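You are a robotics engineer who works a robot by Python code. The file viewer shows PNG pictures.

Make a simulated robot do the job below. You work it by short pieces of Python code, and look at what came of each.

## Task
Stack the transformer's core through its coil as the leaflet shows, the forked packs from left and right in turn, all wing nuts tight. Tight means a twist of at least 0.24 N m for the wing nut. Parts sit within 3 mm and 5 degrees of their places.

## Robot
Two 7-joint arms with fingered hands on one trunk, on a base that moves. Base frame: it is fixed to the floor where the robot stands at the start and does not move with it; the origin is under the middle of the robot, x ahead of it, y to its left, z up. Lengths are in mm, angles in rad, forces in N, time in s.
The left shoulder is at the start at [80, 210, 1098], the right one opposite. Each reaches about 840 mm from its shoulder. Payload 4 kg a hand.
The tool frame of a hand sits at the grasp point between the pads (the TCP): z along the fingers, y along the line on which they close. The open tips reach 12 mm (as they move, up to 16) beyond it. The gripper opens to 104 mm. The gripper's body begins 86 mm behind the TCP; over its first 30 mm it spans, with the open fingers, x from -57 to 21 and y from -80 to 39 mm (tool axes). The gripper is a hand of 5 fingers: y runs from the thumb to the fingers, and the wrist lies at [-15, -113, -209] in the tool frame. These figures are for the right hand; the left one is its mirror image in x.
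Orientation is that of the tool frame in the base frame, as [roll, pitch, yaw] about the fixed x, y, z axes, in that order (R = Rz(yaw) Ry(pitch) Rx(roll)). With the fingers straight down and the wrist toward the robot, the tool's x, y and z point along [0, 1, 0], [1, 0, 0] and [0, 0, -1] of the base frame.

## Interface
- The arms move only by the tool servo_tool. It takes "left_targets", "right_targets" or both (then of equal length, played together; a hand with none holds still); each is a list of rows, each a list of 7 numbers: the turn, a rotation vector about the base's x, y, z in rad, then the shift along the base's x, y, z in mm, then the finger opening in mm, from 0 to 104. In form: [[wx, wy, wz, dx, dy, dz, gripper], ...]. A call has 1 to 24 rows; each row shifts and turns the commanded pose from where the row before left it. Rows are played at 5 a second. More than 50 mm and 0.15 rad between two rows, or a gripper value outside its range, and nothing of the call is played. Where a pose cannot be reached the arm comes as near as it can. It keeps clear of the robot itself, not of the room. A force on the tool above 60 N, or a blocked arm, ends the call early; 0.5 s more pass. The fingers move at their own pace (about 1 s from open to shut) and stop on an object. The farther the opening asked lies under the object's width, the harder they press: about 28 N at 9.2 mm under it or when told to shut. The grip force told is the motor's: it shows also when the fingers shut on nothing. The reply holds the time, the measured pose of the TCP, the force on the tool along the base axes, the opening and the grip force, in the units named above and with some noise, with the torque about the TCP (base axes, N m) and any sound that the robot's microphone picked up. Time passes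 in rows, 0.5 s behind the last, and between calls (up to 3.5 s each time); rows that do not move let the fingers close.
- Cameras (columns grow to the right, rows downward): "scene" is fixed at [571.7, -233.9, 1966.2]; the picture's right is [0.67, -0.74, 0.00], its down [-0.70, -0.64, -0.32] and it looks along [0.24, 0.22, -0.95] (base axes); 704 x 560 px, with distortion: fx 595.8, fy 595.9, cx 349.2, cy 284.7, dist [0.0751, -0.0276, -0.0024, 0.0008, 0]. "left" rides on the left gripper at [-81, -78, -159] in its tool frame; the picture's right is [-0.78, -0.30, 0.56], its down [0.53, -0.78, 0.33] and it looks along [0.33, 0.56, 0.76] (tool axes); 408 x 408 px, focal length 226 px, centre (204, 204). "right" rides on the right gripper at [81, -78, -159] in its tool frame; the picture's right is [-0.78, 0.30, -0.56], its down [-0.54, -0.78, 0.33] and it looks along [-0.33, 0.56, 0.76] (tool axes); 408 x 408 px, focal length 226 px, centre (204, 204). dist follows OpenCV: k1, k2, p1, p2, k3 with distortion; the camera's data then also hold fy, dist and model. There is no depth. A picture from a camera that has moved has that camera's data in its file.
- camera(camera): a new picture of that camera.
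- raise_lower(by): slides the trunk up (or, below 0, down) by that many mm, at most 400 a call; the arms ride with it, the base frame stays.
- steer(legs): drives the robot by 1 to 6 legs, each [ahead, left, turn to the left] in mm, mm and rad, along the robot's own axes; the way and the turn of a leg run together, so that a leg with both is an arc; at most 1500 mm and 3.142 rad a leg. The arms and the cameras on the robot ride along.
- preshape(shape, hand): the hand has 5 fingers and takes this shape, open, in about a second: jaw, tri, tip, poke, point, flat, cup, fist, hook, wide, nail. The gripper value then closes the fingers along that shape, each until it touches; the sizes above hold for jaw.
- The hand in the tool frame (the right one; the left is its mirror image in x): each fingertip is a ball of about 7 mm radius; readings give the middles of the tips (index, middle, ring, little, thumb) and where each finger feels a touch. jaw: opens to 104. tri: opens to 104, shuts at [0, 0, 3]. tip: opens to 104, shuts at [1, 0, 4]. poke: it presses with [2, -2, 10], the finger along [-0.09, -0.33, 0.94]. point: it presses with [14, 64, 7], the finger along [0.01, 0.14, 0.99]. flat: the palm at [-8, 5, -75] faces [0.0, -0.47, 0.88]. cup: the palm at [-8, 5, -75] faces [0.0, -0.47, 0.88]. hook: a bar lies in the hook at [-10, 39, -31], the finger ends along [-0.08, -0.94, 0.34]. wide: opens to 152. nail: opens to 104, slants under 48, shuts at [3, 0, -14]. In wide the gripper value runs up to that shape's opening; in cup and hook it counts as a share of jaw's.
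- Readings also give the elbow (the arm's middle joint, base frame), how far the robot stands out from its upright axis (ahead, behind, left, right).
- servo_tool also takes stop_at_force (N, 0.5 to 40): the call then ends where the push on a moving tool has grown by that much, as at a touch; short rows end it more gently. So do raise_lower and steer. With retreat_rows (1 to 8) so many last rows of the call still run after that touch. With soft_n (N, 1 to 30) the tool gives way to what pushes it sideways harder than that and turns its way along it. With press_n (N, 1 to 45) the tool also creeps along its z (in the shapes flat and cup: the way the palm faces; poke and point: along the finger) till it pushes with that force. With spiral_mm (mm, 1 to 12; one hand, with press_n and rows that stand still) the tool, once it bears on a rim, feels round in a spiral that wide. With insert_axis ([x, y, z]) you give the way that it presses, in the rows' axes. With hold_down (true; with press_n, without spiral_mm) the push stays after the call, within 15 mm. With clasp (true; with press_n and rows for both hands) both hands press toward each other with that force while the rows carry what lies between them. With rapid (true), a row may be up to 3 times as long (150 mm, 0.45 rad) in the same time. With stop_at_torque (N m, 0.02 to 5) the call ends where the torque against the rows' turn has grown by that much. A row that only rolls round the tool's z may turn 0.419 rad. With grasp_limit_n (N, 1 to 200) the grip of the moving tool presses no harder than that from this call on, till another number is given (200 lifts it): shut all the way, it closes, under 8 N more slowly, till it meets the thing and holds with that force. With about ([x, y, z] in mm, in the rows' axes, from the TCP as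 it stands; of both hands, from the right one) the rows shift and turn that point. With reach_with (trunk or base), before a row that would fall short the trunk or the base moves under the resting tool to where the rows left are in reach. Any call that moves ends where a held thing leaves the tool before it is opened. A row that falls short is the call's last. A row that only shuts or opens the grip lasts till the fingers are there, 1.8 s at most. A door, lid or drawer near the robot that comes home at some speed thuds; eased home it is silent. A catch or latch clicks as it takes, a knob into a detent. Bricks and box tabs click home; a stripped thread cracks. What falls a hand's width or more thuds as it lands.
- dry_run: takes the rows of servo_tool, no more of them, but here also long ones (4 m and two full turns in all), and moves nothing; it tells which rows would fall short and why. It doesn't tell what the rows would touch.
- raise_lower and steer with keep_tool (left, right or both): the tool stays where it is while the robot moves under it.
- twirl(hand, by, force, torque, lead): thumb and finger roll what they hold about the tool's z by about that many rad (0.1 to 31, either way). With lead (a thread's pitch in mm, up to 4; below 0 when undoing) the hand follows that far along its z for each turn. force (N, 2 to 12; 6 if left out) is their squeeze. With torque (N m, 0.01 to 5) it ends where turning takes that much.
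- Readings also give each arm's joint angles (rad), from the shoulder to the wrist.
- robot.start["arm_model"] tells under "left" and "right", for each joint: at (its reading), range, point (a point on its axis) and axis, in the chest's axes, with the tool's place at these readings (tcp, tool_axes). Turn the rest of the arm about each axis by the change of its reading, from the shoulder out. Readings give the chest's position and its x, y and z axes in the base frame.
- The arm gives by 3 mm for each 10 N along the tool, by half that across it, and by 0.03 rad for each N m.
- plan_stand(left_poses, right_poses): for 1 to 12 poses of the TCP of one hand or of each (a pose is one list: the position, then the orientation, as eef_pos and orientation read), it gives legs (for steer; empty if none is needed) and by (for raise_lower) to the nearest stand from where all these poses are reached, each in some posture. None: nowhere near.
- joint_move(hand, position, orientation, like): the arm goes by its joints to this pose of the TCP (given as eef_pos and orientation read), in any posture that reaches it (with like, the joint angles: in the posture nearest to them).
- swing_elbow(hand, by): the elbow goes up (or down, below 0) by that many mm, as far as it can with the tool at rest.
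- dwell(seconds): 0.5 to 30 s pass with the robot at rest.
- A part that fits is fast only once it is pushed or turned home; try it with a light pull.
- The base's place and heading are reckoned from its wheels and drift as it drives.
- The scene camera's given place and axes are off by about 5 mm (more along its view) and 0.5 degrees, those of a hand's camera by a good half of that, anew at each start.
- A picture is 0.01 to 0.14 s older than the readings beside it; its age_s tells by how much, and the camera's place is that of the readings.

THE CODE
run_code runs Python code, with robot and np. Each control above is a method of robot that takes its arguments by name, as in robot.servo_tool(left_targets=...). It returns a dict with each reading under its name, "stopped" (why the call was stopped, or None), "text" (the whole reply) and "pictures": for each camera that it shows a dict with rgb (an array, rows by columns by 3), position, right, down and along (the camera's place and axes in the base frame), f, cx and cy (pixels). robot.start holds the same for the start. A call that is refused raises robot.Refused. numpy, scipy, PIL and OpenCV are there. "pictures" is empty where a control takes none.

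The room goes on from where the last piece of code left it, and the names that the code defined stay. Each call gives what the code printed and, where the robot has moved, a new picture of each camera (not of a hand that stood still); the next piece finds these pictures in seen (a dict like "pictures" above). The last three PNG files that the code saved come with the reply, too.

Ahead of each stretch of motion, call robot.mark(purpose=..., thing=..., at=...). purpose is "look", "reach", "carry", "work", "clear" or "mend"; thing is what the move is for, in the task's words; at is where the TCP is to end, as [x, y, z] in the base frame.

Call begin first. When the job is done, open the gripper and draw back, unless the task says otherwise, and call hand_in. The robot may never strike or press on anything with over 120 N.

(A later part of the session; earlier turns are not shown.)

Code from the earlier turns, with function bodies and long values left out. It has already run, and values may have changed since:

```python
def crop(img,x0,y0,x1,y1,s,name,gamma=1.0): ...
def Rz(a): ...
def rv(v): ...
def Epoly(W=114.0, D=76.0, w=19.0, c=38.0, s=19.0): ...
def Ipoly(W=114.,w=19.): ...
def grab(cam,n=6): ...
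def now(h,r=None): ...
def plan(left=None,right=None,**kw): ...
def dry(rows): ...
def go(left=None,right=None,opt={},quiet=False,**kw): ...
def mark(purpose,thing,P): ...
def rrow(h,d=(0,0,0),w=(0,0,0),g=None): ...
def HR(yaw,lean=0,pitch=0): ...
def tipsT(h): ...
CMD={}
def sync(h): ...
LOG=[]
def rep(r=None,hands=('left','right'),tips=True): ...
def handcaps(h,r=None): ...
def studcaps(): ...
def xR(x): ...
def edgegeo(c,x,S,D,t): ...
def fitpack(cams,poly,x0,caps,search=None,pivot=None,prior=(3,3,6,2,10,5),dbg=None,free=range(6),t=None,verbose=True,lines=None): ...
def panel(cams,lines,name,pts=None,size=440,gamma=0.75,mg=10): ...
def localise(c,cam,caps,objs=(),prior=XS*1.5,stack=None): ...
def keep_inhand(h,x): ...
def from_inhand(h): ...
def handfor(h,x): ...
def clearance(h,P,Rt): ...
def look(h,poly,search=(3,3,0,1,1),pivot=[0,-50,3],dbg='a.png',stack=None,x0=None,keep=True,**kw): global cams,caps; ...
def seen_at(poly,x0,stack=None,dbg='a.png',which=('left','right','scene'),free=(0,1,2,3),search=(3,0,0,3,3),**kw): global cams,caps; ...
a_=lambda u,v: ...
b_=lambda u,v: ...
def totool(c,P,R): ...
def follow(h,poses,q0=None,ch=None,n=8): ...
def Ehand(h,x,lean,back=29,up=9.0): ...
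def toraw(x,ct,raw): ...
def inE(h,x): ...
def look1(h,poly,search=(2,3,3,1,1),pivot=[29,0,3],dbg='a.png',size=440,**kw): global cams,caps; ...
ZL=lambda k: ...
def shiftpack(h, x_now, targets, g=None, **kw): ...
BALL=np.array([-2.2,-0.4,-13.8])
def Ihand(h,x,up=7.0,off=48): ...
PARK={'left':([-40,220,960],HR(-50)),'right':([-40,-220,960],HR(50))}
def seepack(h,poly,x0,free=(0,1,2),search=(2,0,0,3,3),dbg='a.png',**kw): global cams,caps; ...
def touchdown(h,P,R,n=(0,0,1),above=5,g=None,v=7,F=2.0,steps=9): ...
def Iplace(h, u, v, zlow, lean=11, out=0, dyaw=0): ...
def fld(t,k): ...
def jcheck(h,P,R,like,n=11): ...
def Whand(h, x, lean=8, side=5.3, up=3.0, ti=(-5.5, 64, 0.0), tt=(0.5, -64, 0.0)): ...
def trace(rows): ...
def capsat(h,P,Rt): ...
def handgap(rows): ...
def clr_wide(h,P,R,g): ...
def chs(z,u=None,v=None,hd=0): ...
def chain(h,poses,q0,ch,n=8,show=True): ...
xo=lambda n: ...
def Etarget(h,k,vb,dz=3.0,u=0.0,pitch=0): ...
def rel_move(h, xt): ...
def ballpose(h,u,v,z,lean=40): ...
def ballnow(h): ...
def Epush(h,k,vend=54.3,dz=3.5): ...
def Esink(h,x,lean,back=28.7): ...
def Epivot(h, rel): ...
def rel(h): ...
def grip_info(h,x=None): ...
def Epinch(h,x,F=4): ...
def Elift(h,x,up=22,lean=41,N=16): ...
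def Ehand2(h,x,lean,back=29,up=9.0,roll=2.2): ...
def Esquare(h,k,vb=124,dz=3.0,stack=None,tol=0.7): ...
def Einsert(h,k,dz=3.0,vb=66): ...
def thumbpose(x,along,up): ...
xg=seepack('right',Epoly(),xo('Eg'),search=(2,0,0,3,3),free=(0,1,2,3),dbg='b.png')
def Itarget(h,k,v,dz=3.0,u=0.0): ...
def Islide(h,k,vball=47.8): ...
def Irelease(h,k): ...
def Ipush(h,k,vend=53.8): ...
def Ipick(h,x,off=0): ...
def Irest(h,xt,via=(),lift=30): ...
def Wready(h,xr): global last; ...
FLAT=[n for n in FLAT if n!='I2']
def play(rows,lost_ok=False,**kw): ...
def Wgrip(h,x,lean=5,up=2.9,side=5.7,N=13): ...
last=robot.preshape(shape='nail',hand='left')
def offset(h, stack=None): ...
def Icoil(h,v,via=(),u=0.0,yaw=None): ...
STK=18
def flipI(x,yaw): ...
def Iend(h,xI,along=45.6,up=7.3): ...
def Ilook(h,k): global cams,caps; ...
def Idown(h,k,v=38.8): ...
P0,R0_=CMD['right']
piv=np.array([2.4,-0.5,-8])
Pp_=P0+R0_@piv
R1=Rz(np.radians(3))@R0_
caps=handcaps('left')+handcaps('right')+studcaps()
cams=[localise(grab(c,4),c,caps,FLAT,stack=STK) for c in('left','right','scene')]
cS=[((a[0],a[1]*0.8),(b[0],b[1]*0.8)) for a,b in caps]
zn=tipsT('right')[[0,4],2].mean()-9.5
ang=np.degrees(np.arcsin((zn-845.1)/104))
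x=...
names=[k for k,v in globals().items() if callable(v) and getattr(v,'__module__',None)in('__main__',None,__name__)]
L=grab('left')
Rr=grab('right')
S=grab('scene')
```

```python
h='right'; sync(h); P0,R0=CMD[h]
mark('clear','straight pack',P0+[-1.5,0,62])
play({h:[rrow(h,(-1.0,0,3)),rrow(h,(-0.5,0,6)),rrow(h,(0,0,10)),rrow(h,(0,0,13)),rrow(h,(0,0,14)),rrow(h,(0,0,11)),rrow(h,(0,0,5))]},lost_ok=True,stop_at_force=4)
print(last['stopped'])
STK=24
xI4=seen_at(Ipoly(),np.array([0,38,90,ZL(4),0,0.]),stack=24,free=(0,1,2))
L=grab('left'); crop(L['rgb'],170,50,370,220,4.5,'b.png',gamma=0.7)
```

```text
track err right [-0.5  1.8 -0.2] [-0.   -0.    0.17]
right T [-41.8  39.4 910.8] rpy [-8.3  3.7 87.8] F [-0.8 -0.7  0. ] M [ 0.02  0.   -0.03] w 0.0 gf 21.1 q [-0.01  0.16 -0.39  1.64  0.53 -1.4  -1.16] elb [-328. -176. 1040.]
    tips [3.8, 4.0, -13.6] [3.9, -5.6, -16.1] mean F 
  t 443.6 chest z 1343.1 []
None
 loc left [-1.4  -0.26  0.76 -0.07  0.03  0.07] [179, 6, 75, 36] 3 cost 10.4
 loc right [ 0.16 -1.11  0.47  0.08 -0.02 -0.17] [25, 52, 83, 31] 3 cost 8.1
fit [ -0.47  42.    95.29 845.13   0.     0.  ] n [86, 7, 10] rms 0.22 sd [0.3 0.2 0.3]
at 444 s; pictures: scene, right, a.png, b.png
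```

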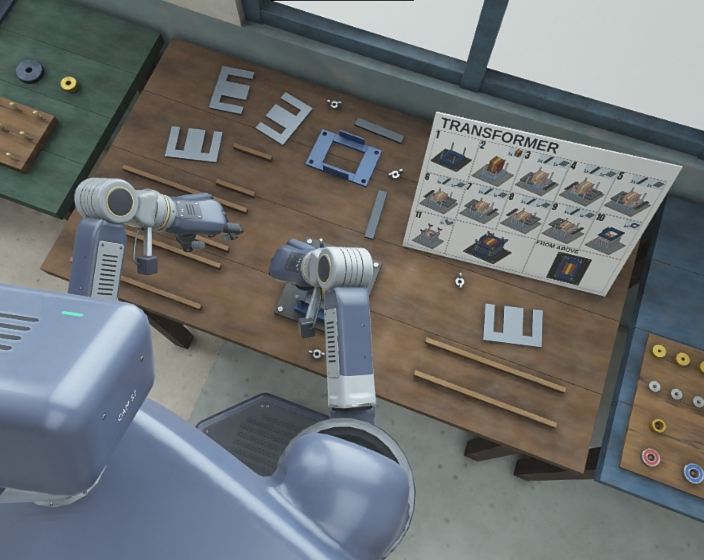

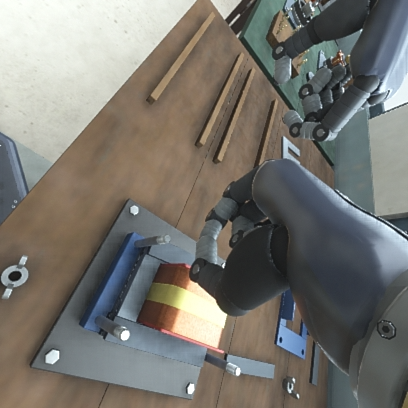

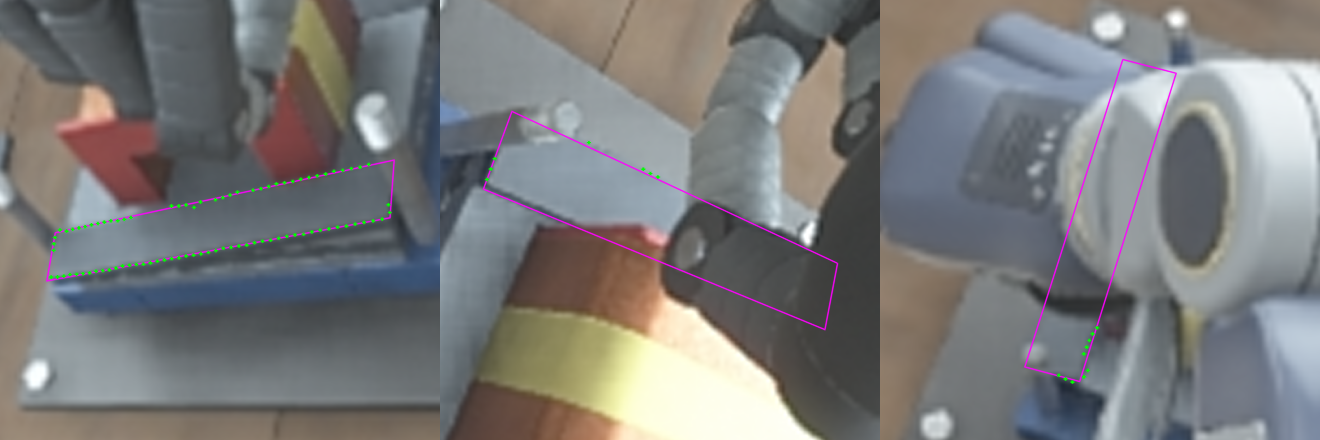

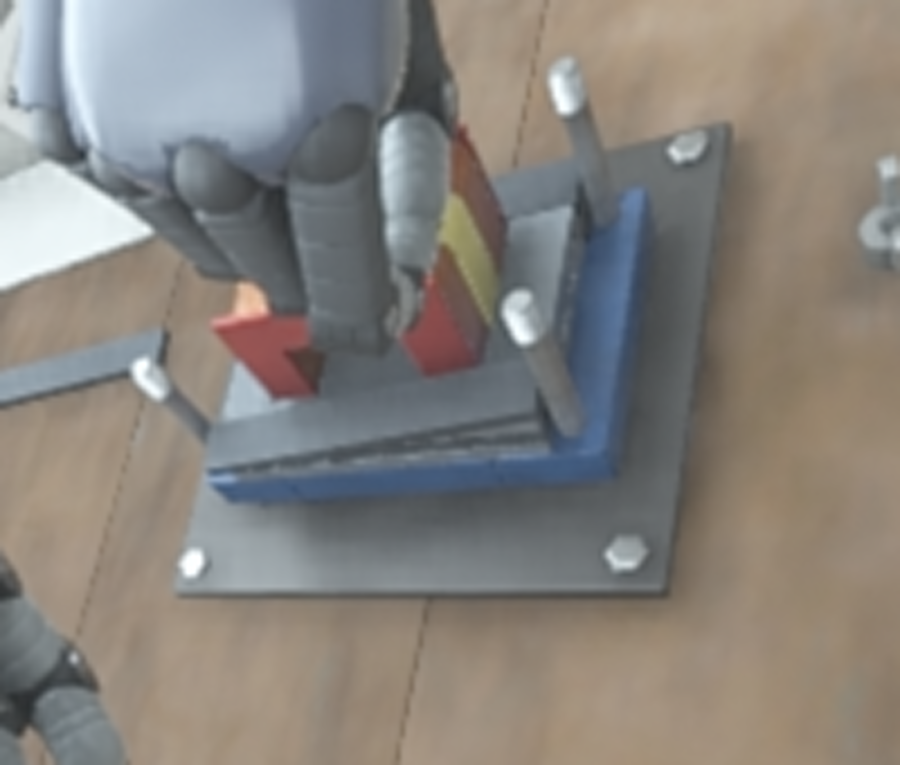

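```python
print(xg, xo('Eg'), BALL, PARK)
xg2=seen_at(Epoly(),xo('Eg'),stack=24,which=('scene',),free=(0,1,2))
Pg,Rg=Ehand2('right',xg2,35,back=29.5,up=15,roll=1.3); print(Pg)
follow('right',[(np.array([-45,20,960.]),HR(80,-5)),(np.array([-30,-150,960.]),HR(0,10)),(Pg+[-10,10,70],Rg),(Pg,Rg)])
A,RA=ballpose('left',5,80,ZL(4)+19); B,RB2=ballpose('left',5,68,ZL(4)+3.5); C_,RC=ballpose('left',5,54,ZL(4)+3.5)
follow('left',[(A,RA),(B,RB2),(C_,RC)])
print(clearance('left',C_,RC))
print(last['left_fingertips'])
```

```text
[  18.65634029 -380.15565886   13.29943113  800.54380004    0.            0.        ] [  19.07787239 -381.29140963   13.26381122  801.21637389    0.            0.        ] [ -2.2  -0.4 -13.8] {'left': ([-40, 220, 960], array([[ 0.76604444,  0.64278761,  0.        ],
       [ 0.64278761, -0.76604444,  0.        ],
       [ 0.        ,  0.        , -1.        ]])), 'right': ([-40, -220, 960], array([[-0.76604444,  0.64278761,  0.        ],
       [ 0.64278761,  0.76604444,  0.        ],
       [ 0.        ,  0.        , -1.        ]]))}
fit [  19.39 -381.28   13.34  801.22    0.      0.  ] n [233] rms 0.13 sd [0.1 0.2 0.2]
[  54.62933338 -373.23662849  803.40238757]
[-45.  20. 960.] [ 0.03  0.16 -0.35  1.81  0.56 -1.53 -0.99] err 0.0 margin 0.47 elb [-323. -183. 1040.]
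[ -30. -150.  960.] [ 0.28 -0.16 -0.14  2.07  0.21 -1.28 -0.08] err 0.0 margin 0.5 elb [-418. -160. 1047.]
[  45. -363.  873.] [ 0.6  -0.05 -0.15  1.55 -0.29 -0.69  1.25] err 0.0 margin 1.01 elb [-381. -159. 1041.]
[  55. -373.  803.] [ 0.6   0.03 -0.15  1.25 -0.38 -0.47  1.38] err 0.0 margin 1.18 elb [-363. -171. 1039.]
[  5.  73. 852.] [ 0.09 -0.1  -0.17  1.47  0.77 -0.71 -0.11] err 0.0 margin 1.05 elb [-405.  244. 1046.]
[  5.  61. 837.] [ 0.07 -0.09 -0.2   1.41  0.78 -0.65 -0.11] err 0.0 margin 1.06 elb [-401.  245. 1045.]
[  5.  47. 837.] [ 0.05 -0.08 -0.23  1.4   0.74 -0.61 -0.05] err 0.0 margin 1.07 elb [-398.  247. 1045.]
{'coil': (18.4, 4), 'stud': (10.8, 5)}
[[-2.0, 22.5, -13.7], [9.4, -4.0, -46.8], [25.3, -7.2, -56.0], [37.2, -9.2, -61.7], [-2.5, -22.7, -14.8]]
at 444 s; pictures: a.png
```

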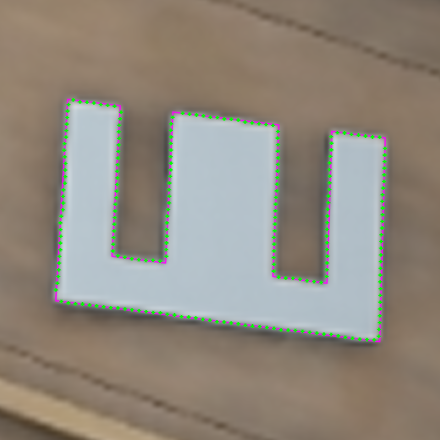

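```python
sync('left')
Wr=[(CMD['right'][0]+[0,-10,45],CMD['right'][1],10),(np.array([-35,-150,975.]),HR(5,8),30),(Pg+[-25,10,90],Rg,39.5),(Pg+[0,0,22],Rg,39.5)]
A,RA=ballpose('left',4,100,ZL(4)+45); B,RB2=ballpose('left',4,69,ZL(4)+4.5)
Wl=[(np.array([-25,175,930.]),HR(-28,-18),36),(A,RA,40),(B,RB2,40)]
rows=plan(left=Wl,right=Wr,vmax=34,rnd=30); print(len(rows['left']),handgap(rows)); dry(rows)
mark('reach','straight pack and forked pack',B)
play(rows,grasp_limit_n=20)
o,c1=offset('left',24); print('offset',o.round(1),'tips',tipsT('left')[[0,4]].round(1))
```

```text
28 [ 68.  80.  97. 111. 126. 143. 160. 178. 197. 216. 226. 230. 236. 242. 250. 259. 268. 278. 289. 301. 313. 326. 338. 341. 338. 334. 332. 331.]
28 rows; dry: every row is in reach
left fingertips at the last pose, as now bent (base frame): [[833.0, 130.0, 850.0], [798.0, 148.0, 868.0], [789.0, 164.0, 865.0], [782.0, 175.0, 862.0], [791.0, 114.0, 851.0]]
right fingertips at the last pose, as now bent (base frame): [[1021.0, -277.0, 838.0], [988.0, -293.0, 868.0], [974.0, -301.0, 864.0], [962.0, -308.0, 862.0], [1015.0, -269.0, 840.0]]
  track err left [-0.3  2.  -1.1] [ 0.17  0.04 -0.03]
  track err right [ 1.   1.4 -0.6] [-0.36 -0.02 -0.01]
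  track err left [-0.4  0.9 -0.9] [ 0.16  0.37 -0.01]
  track err right [-0.7  0.6 -2. ] [-0.32  0.33 -0.11]
left T [  3.9  63.  836.6] rpy [-39.8   0.4  -0. ] F [-0.9  0.6  0. ] M [-0.   -0.01 -0.01] w 39.6 gf 0.1 q [ 0.04 -0.08 -0.19  1.39  0.77 -0.64 -0.09] elb [-401.  254. 1043.]
    tips [-0.9, 26.7, -12.7] [-2.1, -28.6, -15.1] mean F 
right T [  54.1 -372.4  823.3] rpy [ 34.6   1.1 -76.8] F [ 0.7  0.5 -0.2] M [ 0.02 -0.01 -0.01] w 39.7 gf 0.1 q [ 0.56  0.03 -0.11  1.3  -0.35 -0.52  1.33] elb [-365. -167. 1041.]
    tips [1.2, 26.3, -13.7] [1.0, -27.1, -15.0] mean F 
  t 450.9 chest z 1344.5 []
 loc left [-0.07 -0.94  1.18  0.06 -0.22  0.18] [216, 68, 101, 5] 1 cost 12.7
offset [ 0.7 -0.5  1.4] tips [[ 30.7  70.5 846.8]
 [-24.6  71.1 849.7]]
at 451 s; pictures: scene, right, left
```

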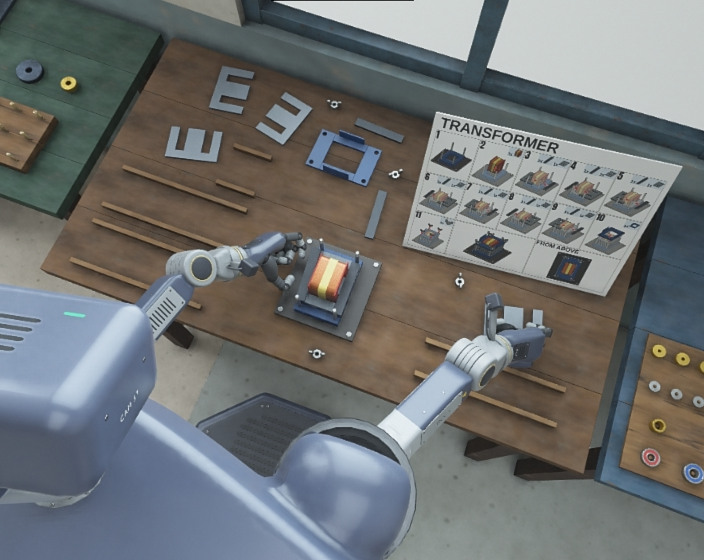

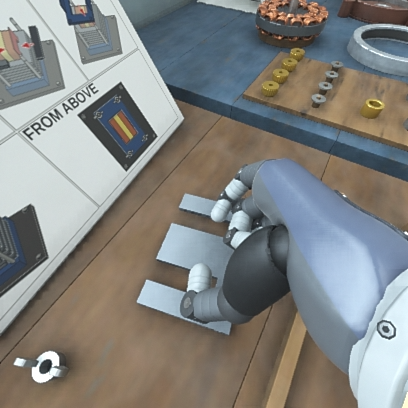

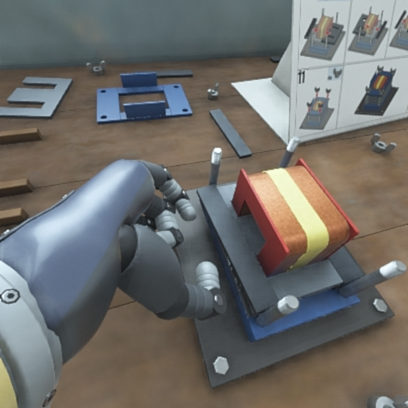

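```python
h='left'; mark('work','straight pack',ballpose(h,4,54.6,ZL(4)+3.5)[0])
b=ballnow(h); dv=b[1]-54.8+(CMD[h][0]-now(h)[0])[1]*0.5; n=7
play({h:[rrow(h,(0,-dv/n,-0.4),(0,0,0.4))]+[rrow(h,(0,-dv/n,0))]*(n-1)},stop_at_force=3.5)
print(tipsT(h)[[0,4]].round(1), last.get('left_touch'))
xI4=seen_at(Ipoly(),np.array([0,38.5,90,ZL(4),0,0.]),stack=24,free=(0,1,2),which=('left','scene'))
```

```text
track err left [ 0.1  0.5 -0.8] [0.07 0.27 0.09]
left T [  4.4  47.1 836.1] rpy [-39.9   0.3   0.5] F [ 0.6  0.1 -0.4] M [-0.02 -0.01 -0.02] w 39.6 gf 0.0 q [ 0.02 -0.08 -0.23  1.38  0.7  -0.59  0.  ] elb [-398.  253. 1046.]
    tips [-0.9, 26.7, -12.7] [-2.1, -28.6, -15.1] mean F 
  t 452.6 chest z 1344.5 ['left_touch: [-, -, -, -, [-7.7, -22.8, -7.7]]']
[[ 31.1  54.8 846.3]
 [-24.2  55.  849.2]] [None, None, None, None, [-7.7, -22.8, -7.7]]
 loc left [-1.38 -0.37  1.38  0.02 -0.15  0.17] [189, 64, 101] 1 cost 12.1
fit [ -0.39  37.21  90.9  845.13   0.     0.  ] n [54, 36] rms 0.26 sd [0.3 0.1 0.2]
at 453 s; pictures: scene, left, a.png
```

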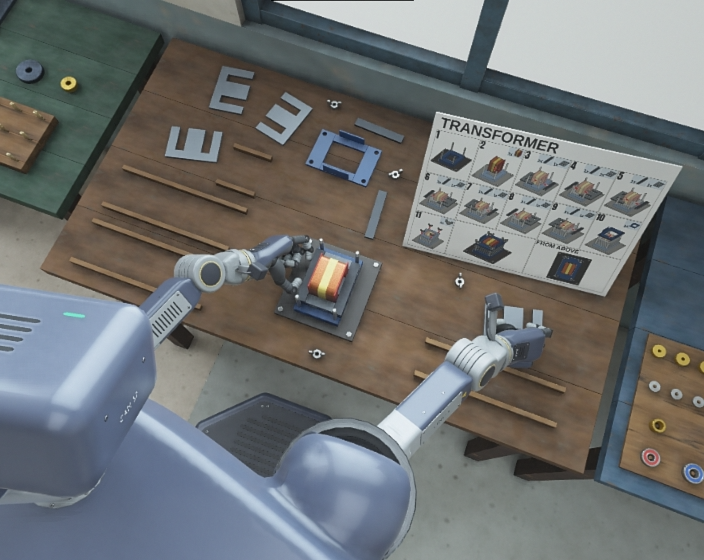

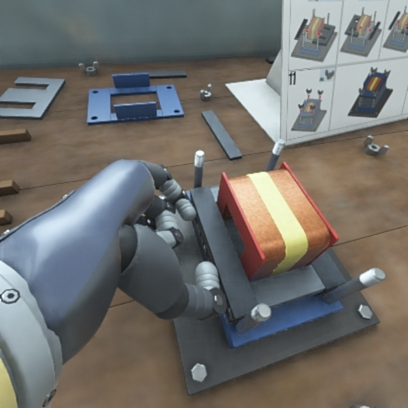

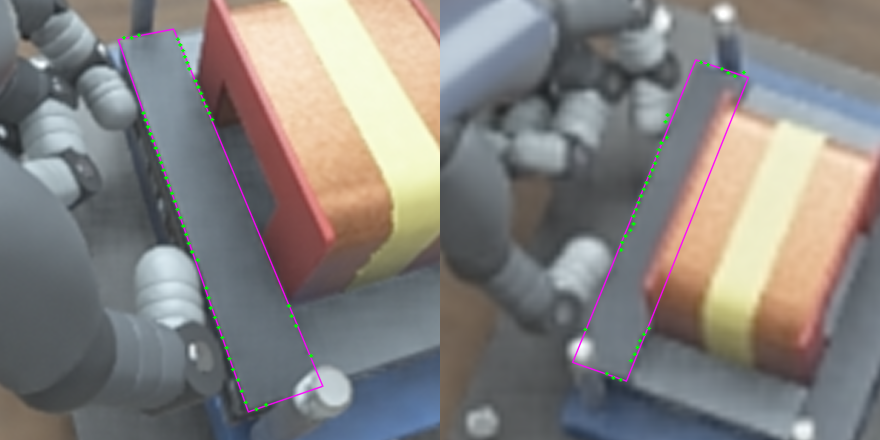

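```python
h='right'
xe=seepack(h,Epoly(),xg2,free=(0,1,2,3)); print(inE(h,xe))
P,R=Ehand2(h,xe,35,back=29.5,up=15,roll=1.3)
off=(CMD[h][0]-now(h)[0])*0.5
Pl=CMD['left'][0]
mark('reach','forked pack',P)
go(left=[(Pl+[0,22,8],CMD['left'][1],36),(np.array([-20,150,915.]),HR(-25,-20),32),(np.array([-38,205,950.]),HR(-52),30)],right=[(P+off,R,39.5)],vmax=28,rnd=25)
xe=seepack(h,Epoly(),xe,free=(0,1,2,3),search=None); print(inE(h,xe))
```

```text
fit [  20.58 -383.95   13.27  800.82    0.      0.  ] n [120] rms 0.15 sd [0.2 0.2 0.2 0.3]
  diff [ 1.2 -2.7 -0.1 -0.4  0.   0. ]
[[28.5, -22.1, 35.2], [27.6, 31.2, 37.3]]
  track err left [ 1.4 -1.8  0.9] [-0.19 -0.   -0.01]
  track err right [-0.6  0.4 -2. ] [ 0.04 -0.01 -0.07]
left T [-36.6 203.2 950.9] rpy [ -0.1  -0.1 -52. ] F [ 0.7 -0.3  1.1] M [-0.   -0.03  0.02] w 31.0 gf 0.1 q [ 0.18  0.03  0.02  1.87  0.57 -1.58 -1.01] elb [-366.  247. 1041.]
    tips [-2.1, 21.8, -14.0] [-1.4, -23.8, -14.8] mean F 
right T [  55.6 -376.2  801.2] rpy [ 35.    1.3 -76.8] F [ 0.2  0.1 -0.3] M [0.02 0.01 0.  ] w 39.7 gf 0.1 q [ 0.56  0.05 -0.1   1.2  -0.38 -0.45  1.37] elb [-362. -168. 1042.]
    tips [1.2, 26.3, -13.7] [1.0, -27.1, -15.0] mean F 
  t 455.5 chest z 1344.5 []
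fit [  19.86 -384.52   13.33  801.01    0.      0.  ] n [126] rms 0.17 sd [0.2 0.2 0.1 0.3]
  diff [-0.7 -0.6  0.1  0.2  0.   0. ]
[[29.7, -26.7, 11.5], [28.9, 26.6, 13.7]]
at 455 s; pictures: scene, right, left, a.png
```

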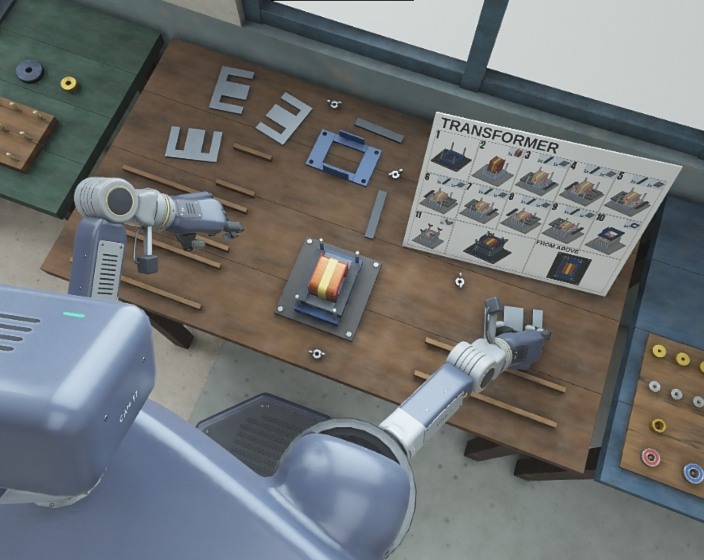

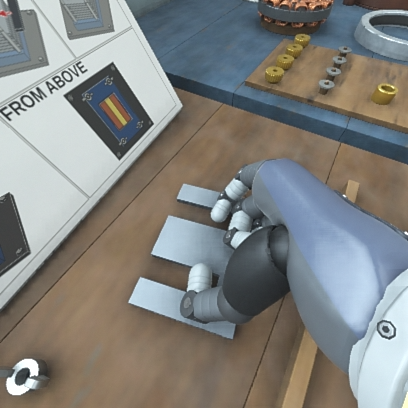

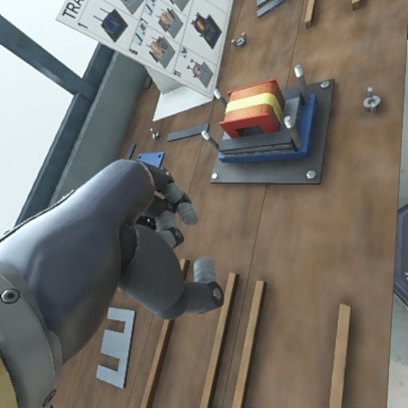

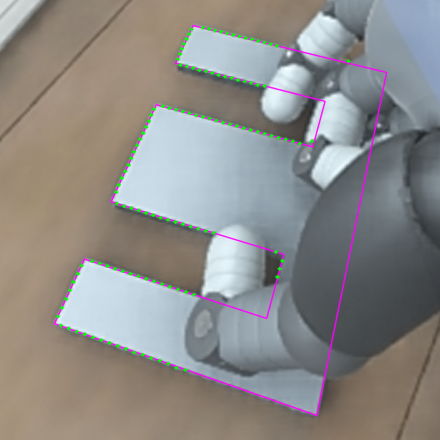

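```python
h='right'
play({h:[rrow(h,(0,0,-1.1))]*9},stop_at_force=2.0,quiet=True); print(last['stopped'],inE(h,xe))
play({h:[rrow(h,g=35)]*4},press_n=5,insert_axis=[0,0,-1],grasp_limit_n=6,quiet=True); grip_info(h,xe); print(last[h+'_gripper_width'],last[h+'_gripper_force'])
```

```text
stopped in row 5 (right hand): the force on the tool changed by as much as was asked; the commanded pose now lies on the row's line, as far along as the tool got [[30.6, -27.6, 9.8], [29.7, 26.4, 11.4]]
tips [[33.3, -25.2, 10.2], [32.6, 26.0, 11.2]] touch [[29.5, -40.2, 5.6], None, [1.8, -24.6, 5.3], None, [29.0, 36.4, 4.6]]
34.9 0.1
at 458 s; pictures: scene, right
```

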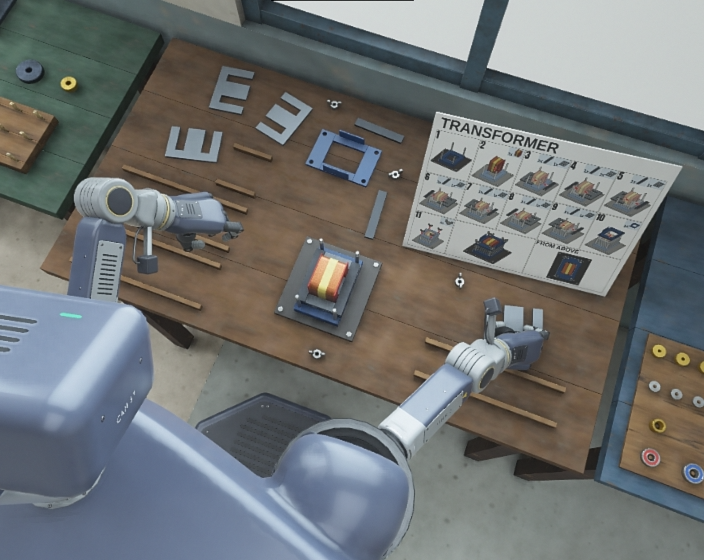

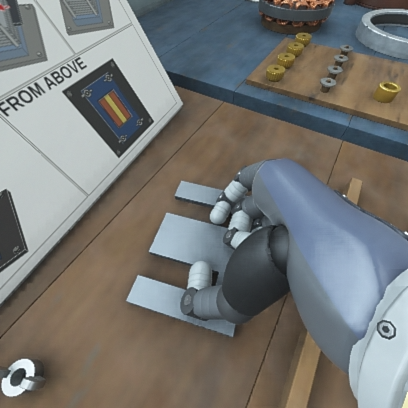

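```python
x_=seepack(h,Epoly(),xe,free=(0,1,2,3),search=None); grip_info(h,x_); rep(hands=[h])
idx=[i for i,l in enumerate(LOG) if l[1].get('grasp_limit_n')==20 and 'press_n' in l[1]]
print(idx,len(LOG))
for i in range(idx[-1]-2,idx[-1]+2):
    print(i,LOG[i][1]); print('\n'.join(l for l in LOG[i][2].split('\n') if l.startswith('left') and any(k in l for k in('touch','fingertips','eef','width','force'))))
```

```text
fit [  22.55 -385.96   14.06  799.77    0.      0.  ] n [124] rms 0.16 sd [0.2 0.2 0.1 0.2]
  diff [ 2.7 -1.4  0.7 -1.2  0.   0. ]
tips [[30.8, -23.5, 11.4], [30.6, 27.7, 12.5]] touch [[26.7, -38.5, 6.8], None, [-0.7, -22.6, 6.5], None, [27.2, 38.1, 5.8]]
right T [  58.1 -375.3  798.8] rpy [ 35.1   1.  -76.5] F [-1.8  1.7  5.2] M [-0.07  0.07  0.  ] w 34.9 gf 0.1 q [ 0.56  0.06 -0.1   1.17 -0.39 -0.43  1.39] elb [-357. -172. 1044.]
    tips [2.4, 25.1, -14.0] [2.0, -26.1, -14.5] mean F [-1.5   1.13  4.22]
  t 458.3 chest z 1343.9 ['right_touch: [[-3.3, 40.2, -12.7], -, [-26.2, 24.5, -28.1], -, [-4.8, -36.4, -10.9]]']
[102] 187
100 {'stop_at_force': 2.0}
left_eef_pos: [770.1, 193.7, 799.6]
left_ft_force: [-0.3, 1.0, 1.9]
left_gripper_width: 39.8
left_gripper_force: 0.0
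left_fingertips: [[-1.5, 27.0, -14.3], [8.5, -3.7, -46.1], [25.4, -6.4, -55.9], [35.8, -8.4, -61.2], [-0.9, -28.5, -14.9]]
left_touch: [[3.1, 37.5, -11.7], -, -, -, -]
101 {'press_n': 5, 'insert_axis': [0, 0, -1], 'grasp_limit_n': 6}
left_eef_pos: [768.5, 194.4, 797.1]
left_ft_force: [-1.1, 0.4, 5.5]
left_mean force: [-0.92, 0.89, 5.08]
left_gripper_width: 34.9
left_gripper_force: 0.9
left_fingertips: [[-1.5, 23.3, -14.8], [9.7, -4.2, -50.4], [24.4, -7.3, -58.1], [36.0, -8.2, -63.8], [-2.0, -26.5, -15.0]]
left_touch: [[2.9, 39.5, -12.8], -, -, -, [2.9, -30.0, -9.8]]
102 {'press_n': 5, 'insert_axis': [0, 0, -1], 'grasp_limit_n': 20}
left_eef_pos: [770.0, 195.1, 797.8]
left_ft_force: [-1.4, -0.6, 7.0]
left_mean force: [-1.69, 1.06, 6.84]
left_gripper_width: 32.8
left_gripper_force: 20.2
left_fingertips: [[-1.1, 23.3, -13.9], [8.9, -3.9, -56.3], [25.3, -6.2, -62.9], [36.2, -5.6, -67.6], [-1.9, -25.1, -15.5]]
left_touch: [[3.0, 17.5, -8.6], -, -, -, [1.4, -20.0, -7.2]]
103 {}
left_eef_pos: [768.3, 194.8, 809.8]
left_ft_force: [0.0, 0.2, -2.6]
left_gripper_width: 30.8
left_gripper_force: 20.1
left_fingertips: [[-2.0, 22.7, -12.9], [8.4, -2.6, -59.7], [25.0, -3.7, -65.6], [36.8, -6.1, -70.0], [-1.2, -25.2, -13.9]]
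left_touch: [[2.0, 19.1, -7.4], [17.5, 23.6, -24.5], -, -, [1.9, -18.6, -6.8]]
at 458 s; pictures: a.png
```

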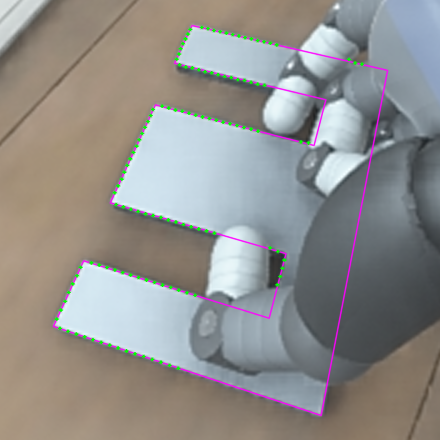

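```python
xe=x_.copy(); xe[3]=800.2
play({h:[rrow(h,g=18)]*2},press_n=5,insert_axis=[0,0,-1],grasp_limit_n=20,quiet=True); rep(hands=[h])
xe=seepack(h,Epoly(),xe,free=(0,1,2,3),search=None); grip_info(h,xe); keep_inhand(h,xe)
```

```text
right T [  58.1 -375.7  798.8] rpy [ 35.1   1.  -76.5] F [-0.6  0.8  4.5] M [-0.1   0.07  0.08] w 31.7 gf 20.5 q [ 0.56  0.06 -0.1   1.17 -0.39 -0.43  1.39] elb [-357. -172. 1044.]
    tips [1.8, 22.3, -14.6] [2.1, -26.6, -13.8] mean F [-1.21  0.89  4.72]
  t 459.2 chest z 1343.9 ['right_touch: [[-2.3, 18.4, -8.0], -, [-26.1, 22.4, -27.4], -, [-2.0, -21.0, -7.3]]']
fit [  22.74 -385.9    14.09  799.65    0.      0.  ] n [125] rms 0.16 sd [0.2 0.2 0.1 0.3]
  diff [ 0.2  0.1  0.  -0.6  0.   0. ]
tips [[29.6, -21.1, 11.8], [30.8, 27.7, 12.1]] touch [[30.1, -17.1, 4.1], None, [-0.6, -20.9, 6.2], None, [31.1, 22.3, 4.3]]
at 459 s; pictures: scene, right, a.png
```

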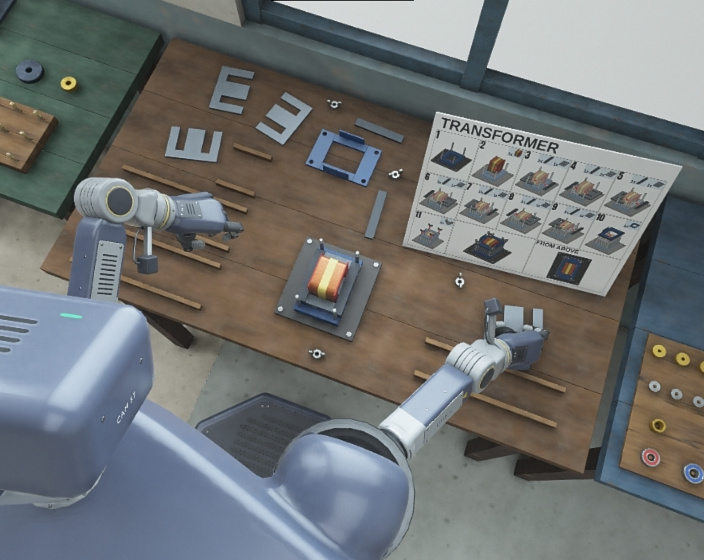

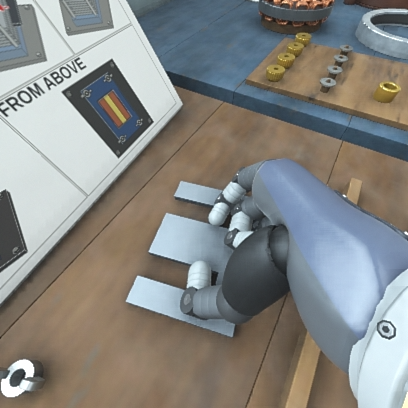

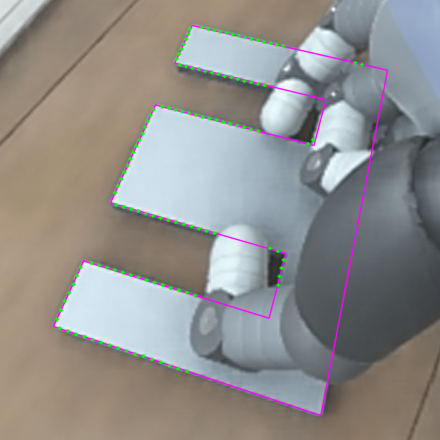

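```python
FLAT=[n for n in FLAT if n!='Eg']; print(FLAT)
P0,R0=CMD[h]; piv=np.array([-2.0,0,-7.5]); Pp=P0+R0@piv; RE=xR(xe)
R1=rv(RE[:,1]*np.radians(-3))@R0
print(np.degrees(np.arccos(-R0[2,2])),np.degrees(np.arccos(-R1[2,2])))
mark('carry','forked pack',Pp+[0,0,13]-R1@piv)
go(right=[(Pp+[0,0,14]-R1@piv,R1,18)],vmax=4,quiet=True); rep(hands=[h]); print(last['right_fingertips'])
x=look1(h,Epoly(),search=(2,6,3,1,1)); grip_info(h); print('rel',rel(h))
```

```text
['Ea', 'Eb', 'Ec', 'I3', 'I4']
35.139579584008175 38.13930675671143
right T [  56.2 -375.5  810.1] rpy [ 37.8   1.6 -76.8] F [ 0.5  1.  -2.6] M [ 0.    0.   -0.03] w 30.2 gf 20.4 q [ 0.58  0.04 -0.09  1.22 -0.31 -0.41  1.33] elb [-365. -168. 1040.]
    tips [3.1, 23.0, -12.1] [0.9, -25.4, -14.2] mean F 
  t 460.9 chest z 1344.1 ['right_touch: [[-2.1, 18.5, -6.8], -, -, -, [-1.7, -20.4, -5.7]]']
[[3.1, 23.0, -12.1], [-8.5, -2.2, -57.9], [-25.4, -3.7, -65.8], [-37.1, -6.3, -70.6], [0.9, -25.4, -14.2]]
fit [  21.86 -387.45   15.15  810.84   -0.01   -1.22] n [124] rms 0.19 sd [0.2 0.2 0.2 0.8 0.3 0.7]
  was [  20.8 -385.4   13.7  809.2    0.6   -2.7]
tips [[30.7, -20.6, 9.4], [29.4, 27.9, 11.1]] touch [[29.8, -15.8, 2.2], None, None, None, [32.2, 23.0, 2.6]]
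rel 36.7
at 461 s; pictures: scene, right, a.png
```

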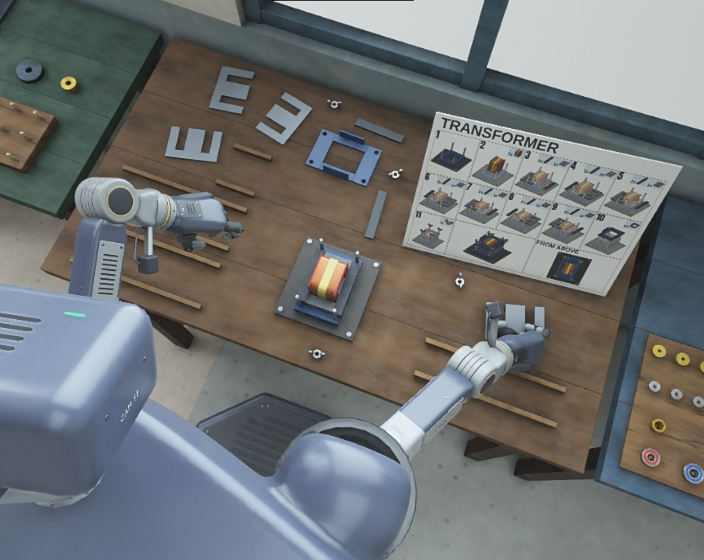

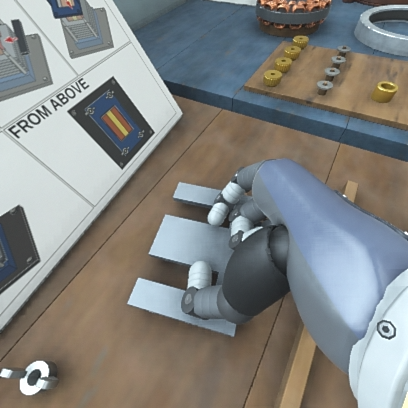

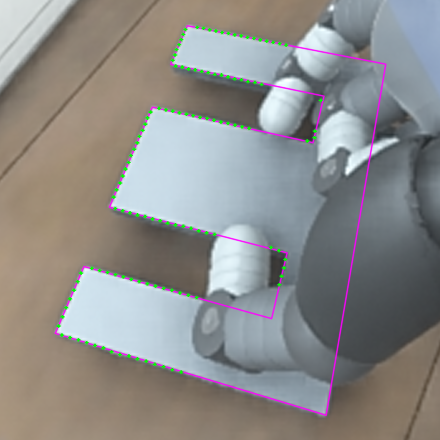

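```python
xs=[np.array([18,-375,20,838,0,0.]),np.array([-5,-265,58,858,0,0.]),np.array([0,-160,90,856,0,0.]),np.array([0,-130,90,852,0,0.])]
W=[(*handfor(h,x),18) for x in xs]; follow(h,[(p,R) for p,R,g in W])
mark('carry','forked pack',W[-1][0])
go(right=W,vmax=20,wmax=0.09,rnd=30,quiet=True); rep(hands=[h])
x=look(h,Epoly(),search=(2,6,1.5,2,2),pivot=[30,0,3],stack=24); grip_info(h); print('rel',rel(h))
```

```text
[  51. -360.  836.] [ 0.58 -0.04 -0.09  1.41 -0.15 -0.51  1.1 ] err 0.0 margin 1.12 elb [-377. -161. 1041.]
[  12. -233.  856.] [ 0.45 -0.19  0.05  1.6   0.66 -0.75 -0.01] err 0.0 margin 0.96 elb [-418. -143. 1050.]
[  -3. -124.  854.] [ 0.33 -0.11  0.01  1.53  0.82 -1.02 -0.37] err 0.0 margin 0.98 elb [-400. -160. 1044.]
[ -3. -94. 850.] [ 0.28 -0.13 -0.06  1.53  0.79 -0.93 -0.3 ] err 0.0 margin 1.02 elb [-408. -161. 1046.]
right T [ -2.5 -94.5 850.5] rpy [36.7  1.7 -2.1] F [ 0.5  0.1 -2.8] M [-0.03  0.01 -0.03] w 30.2 gf 20.5 q [ 0.31 -0.11 -0.07  1.5   0.8  -0.94 -0.32] elb [-411. -152. 1042.]
    tips [3.1, 23.0, -12.1] [2.8, -26.2, -14.4] mean F 
  t 465.1 chest z 1344.1 ['right_touch: [[-1.4, 17.7, -7.2], -, -, -, [-0.6, -20.1, -6.0]]']
 loc left [-1.19 -1.27  0.76 -0.28  0.08 -0.01] [176, 8, 74, 39] 3 cost 13.1
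 loc right [0.07 1.3  0.95 0.06 0.07 0.06] [231, 233, 20, 93, 104, 4] 2 cost 27.2
fit [  -3.7  -130.52   88.23  853.61    1.67    3.34] n [95, 125, 119] rms 0.37 sd [0.2 0.1 0.2 0.4 0.2 0.4]
  was [   0.1 -130.8   89.9  852.     0.1   -0.1]
tips [[30.6, -23.2, 10.2], [29.1, 26.1, 11.9]] touch [[30.4, -17.8, 3.6], None, None, None, [31.9, 20.0, 3.2]]
rel 40.0
at 465 s; pictures: scene, right, a.png
```

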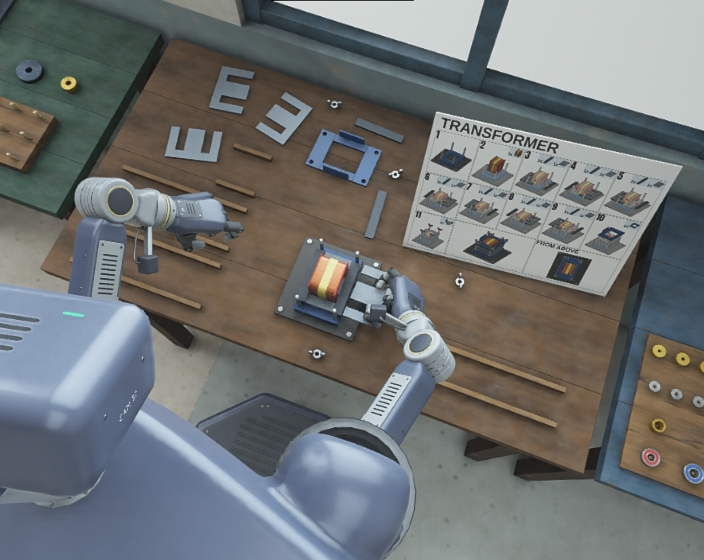

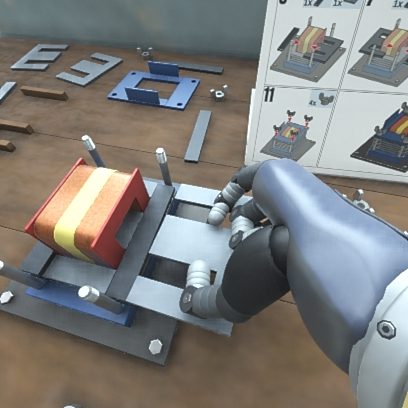

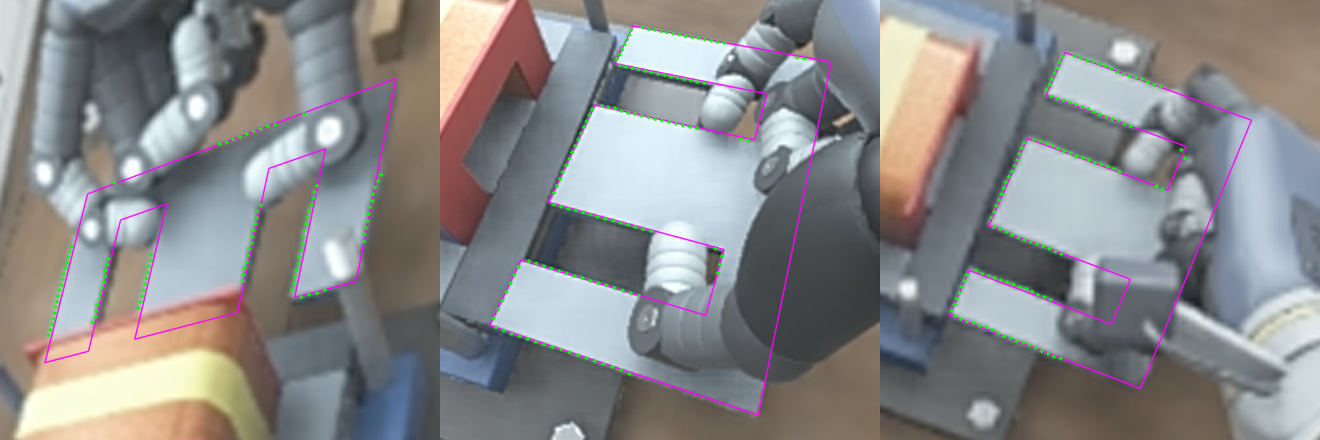

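```python
mark('carry','forked pack',handfor(h,Etarget(h,4,66))[0])
ok=Esquare(h,4,vb=126,dz=4.0,stack=24); print(ok,from_inhand(h).round(1),'rel',rel(h)); grip_info(h)
```

```text
loc left [-1.09 -1.31  0.69 -0.28  0.09  0.01] [175, 8, 74, 39] 3 cost 11.4
 loc right [-0.3   0.06  0.77 -0.02  0.17  0.04] [232, 233, 97, 97, 104, 4] 2 cost 16.4
fit [  -0.52 -126.16   89.89  847.65   -0.09   -0.01] n [85, 121, 122] rms 0.3 sd [0.2 0.1 0.2 0.4 0.2 0.4]
  was [  -0.6 -125.1   90.   848.1   -0.     0.2]
tip centre [ -0.4 -50.2 847.7]
 loc left [-1.18 -1.37  0.62 -0.27  0.08 -0.  ] [176, 9, 78, 39] 3 cost 11.2
 loc right [ 0.08  0.5   0.02 -0.01  0.15 -0.03] [232, 232, 98, 94, 104, 4] 2 cost 14.7
fit [   0.16 -125.57   89.82  849.32   -0.45   -0.03] n [86, 125, 122] rms 0.26 sd [0.2 0.1 0.2 0.3 0.2 0.3]
  was [   0.2 -126.2   89.9  849.    -0.1   -0. ]
tip centre [  0.4 -49.6 849.4]
True [   0.2 -125.6   89.8  849.3   -0.4   -0. ] rel 39.8
tips [[31.1, -23.2, 10.1], [29.5, 26.0, 12.0]] touch [[30.9, -18.4, 2.8], None, None, None, [32.5, 19.4, 3.5]]
at 467 s; pictures: scene, right, a.png
```

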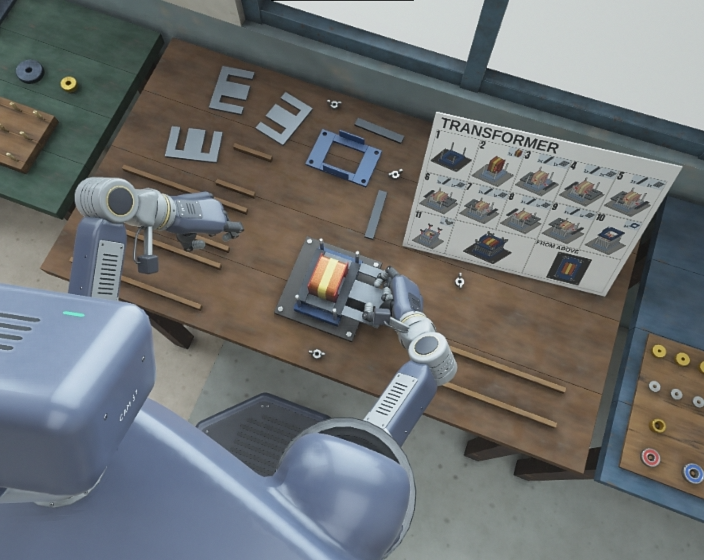

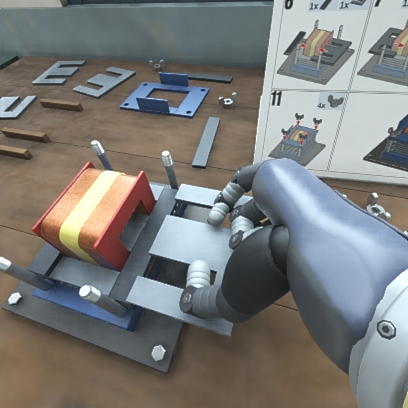

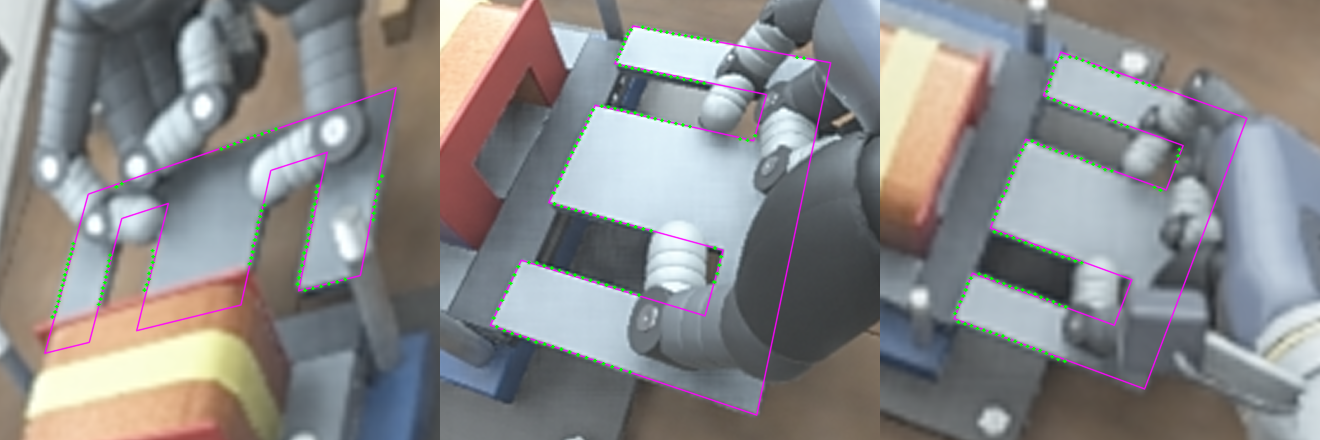

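```python
ok=Einsert(h,4,dz=3.5,vb=68.5); print(ok)
x=look(h,Epoly(),search=None,stack=24)
```

```text
track err right [-0.9  0.5 -0.8] [ 0.03  0.08 -0.32]
right T [ -0.9 -31.5 846.9] rpy [39.8  0.6 -0.4] F [ 0.7 -0.4 -2.6] M [ 0.01 -0.   -0.01] w 30.2 gf 19.9 q [ 0.23 -0.12 -0.17  1.46  0.83 -0.8  -0.25] elb [-413. -163. 1045.]
    tips [3.1, 23.0, -12.1] [2.3, -24.9, -14.3] mean F 
  t 470.6 chest z 1343.9 ['right_touch: [[-2.5, 18.2, -8.0], -, -, -, [-2.7, -19.7, -6.6]]']
[ -1.1 -68.   89.7 847.9   0.1  -0. ]
stopped in row 4 (right hand): the force on the tool changed by as much as was asked; the commanded pose now lies on the row's line, as far along as the tool got [ -0.6 -69.   89.7 846.8   0.1  -0. ]
True
 loc left [-1.36 -0.33  1.16 -0.14 -0.03  0.01] [171, 9, 81, 39] 3 cost 7.8
 loc right [-0.69  0.14  0.   -0.03  0.22  0.02] [232, 233, 158, 98, 78] 1 cost 17.3
fit [  0.18 -69.83  89.92 847.96   0.06   3.28] n [45, 45, 49] rms 0.25 sd [0.3 0.3 0.3 0.6 0.4 0.7]
  was [ -0.6 -69.   89.7 846.8   0.1  -0. ]
at 472 s; pictures: scene, right, a.png
```

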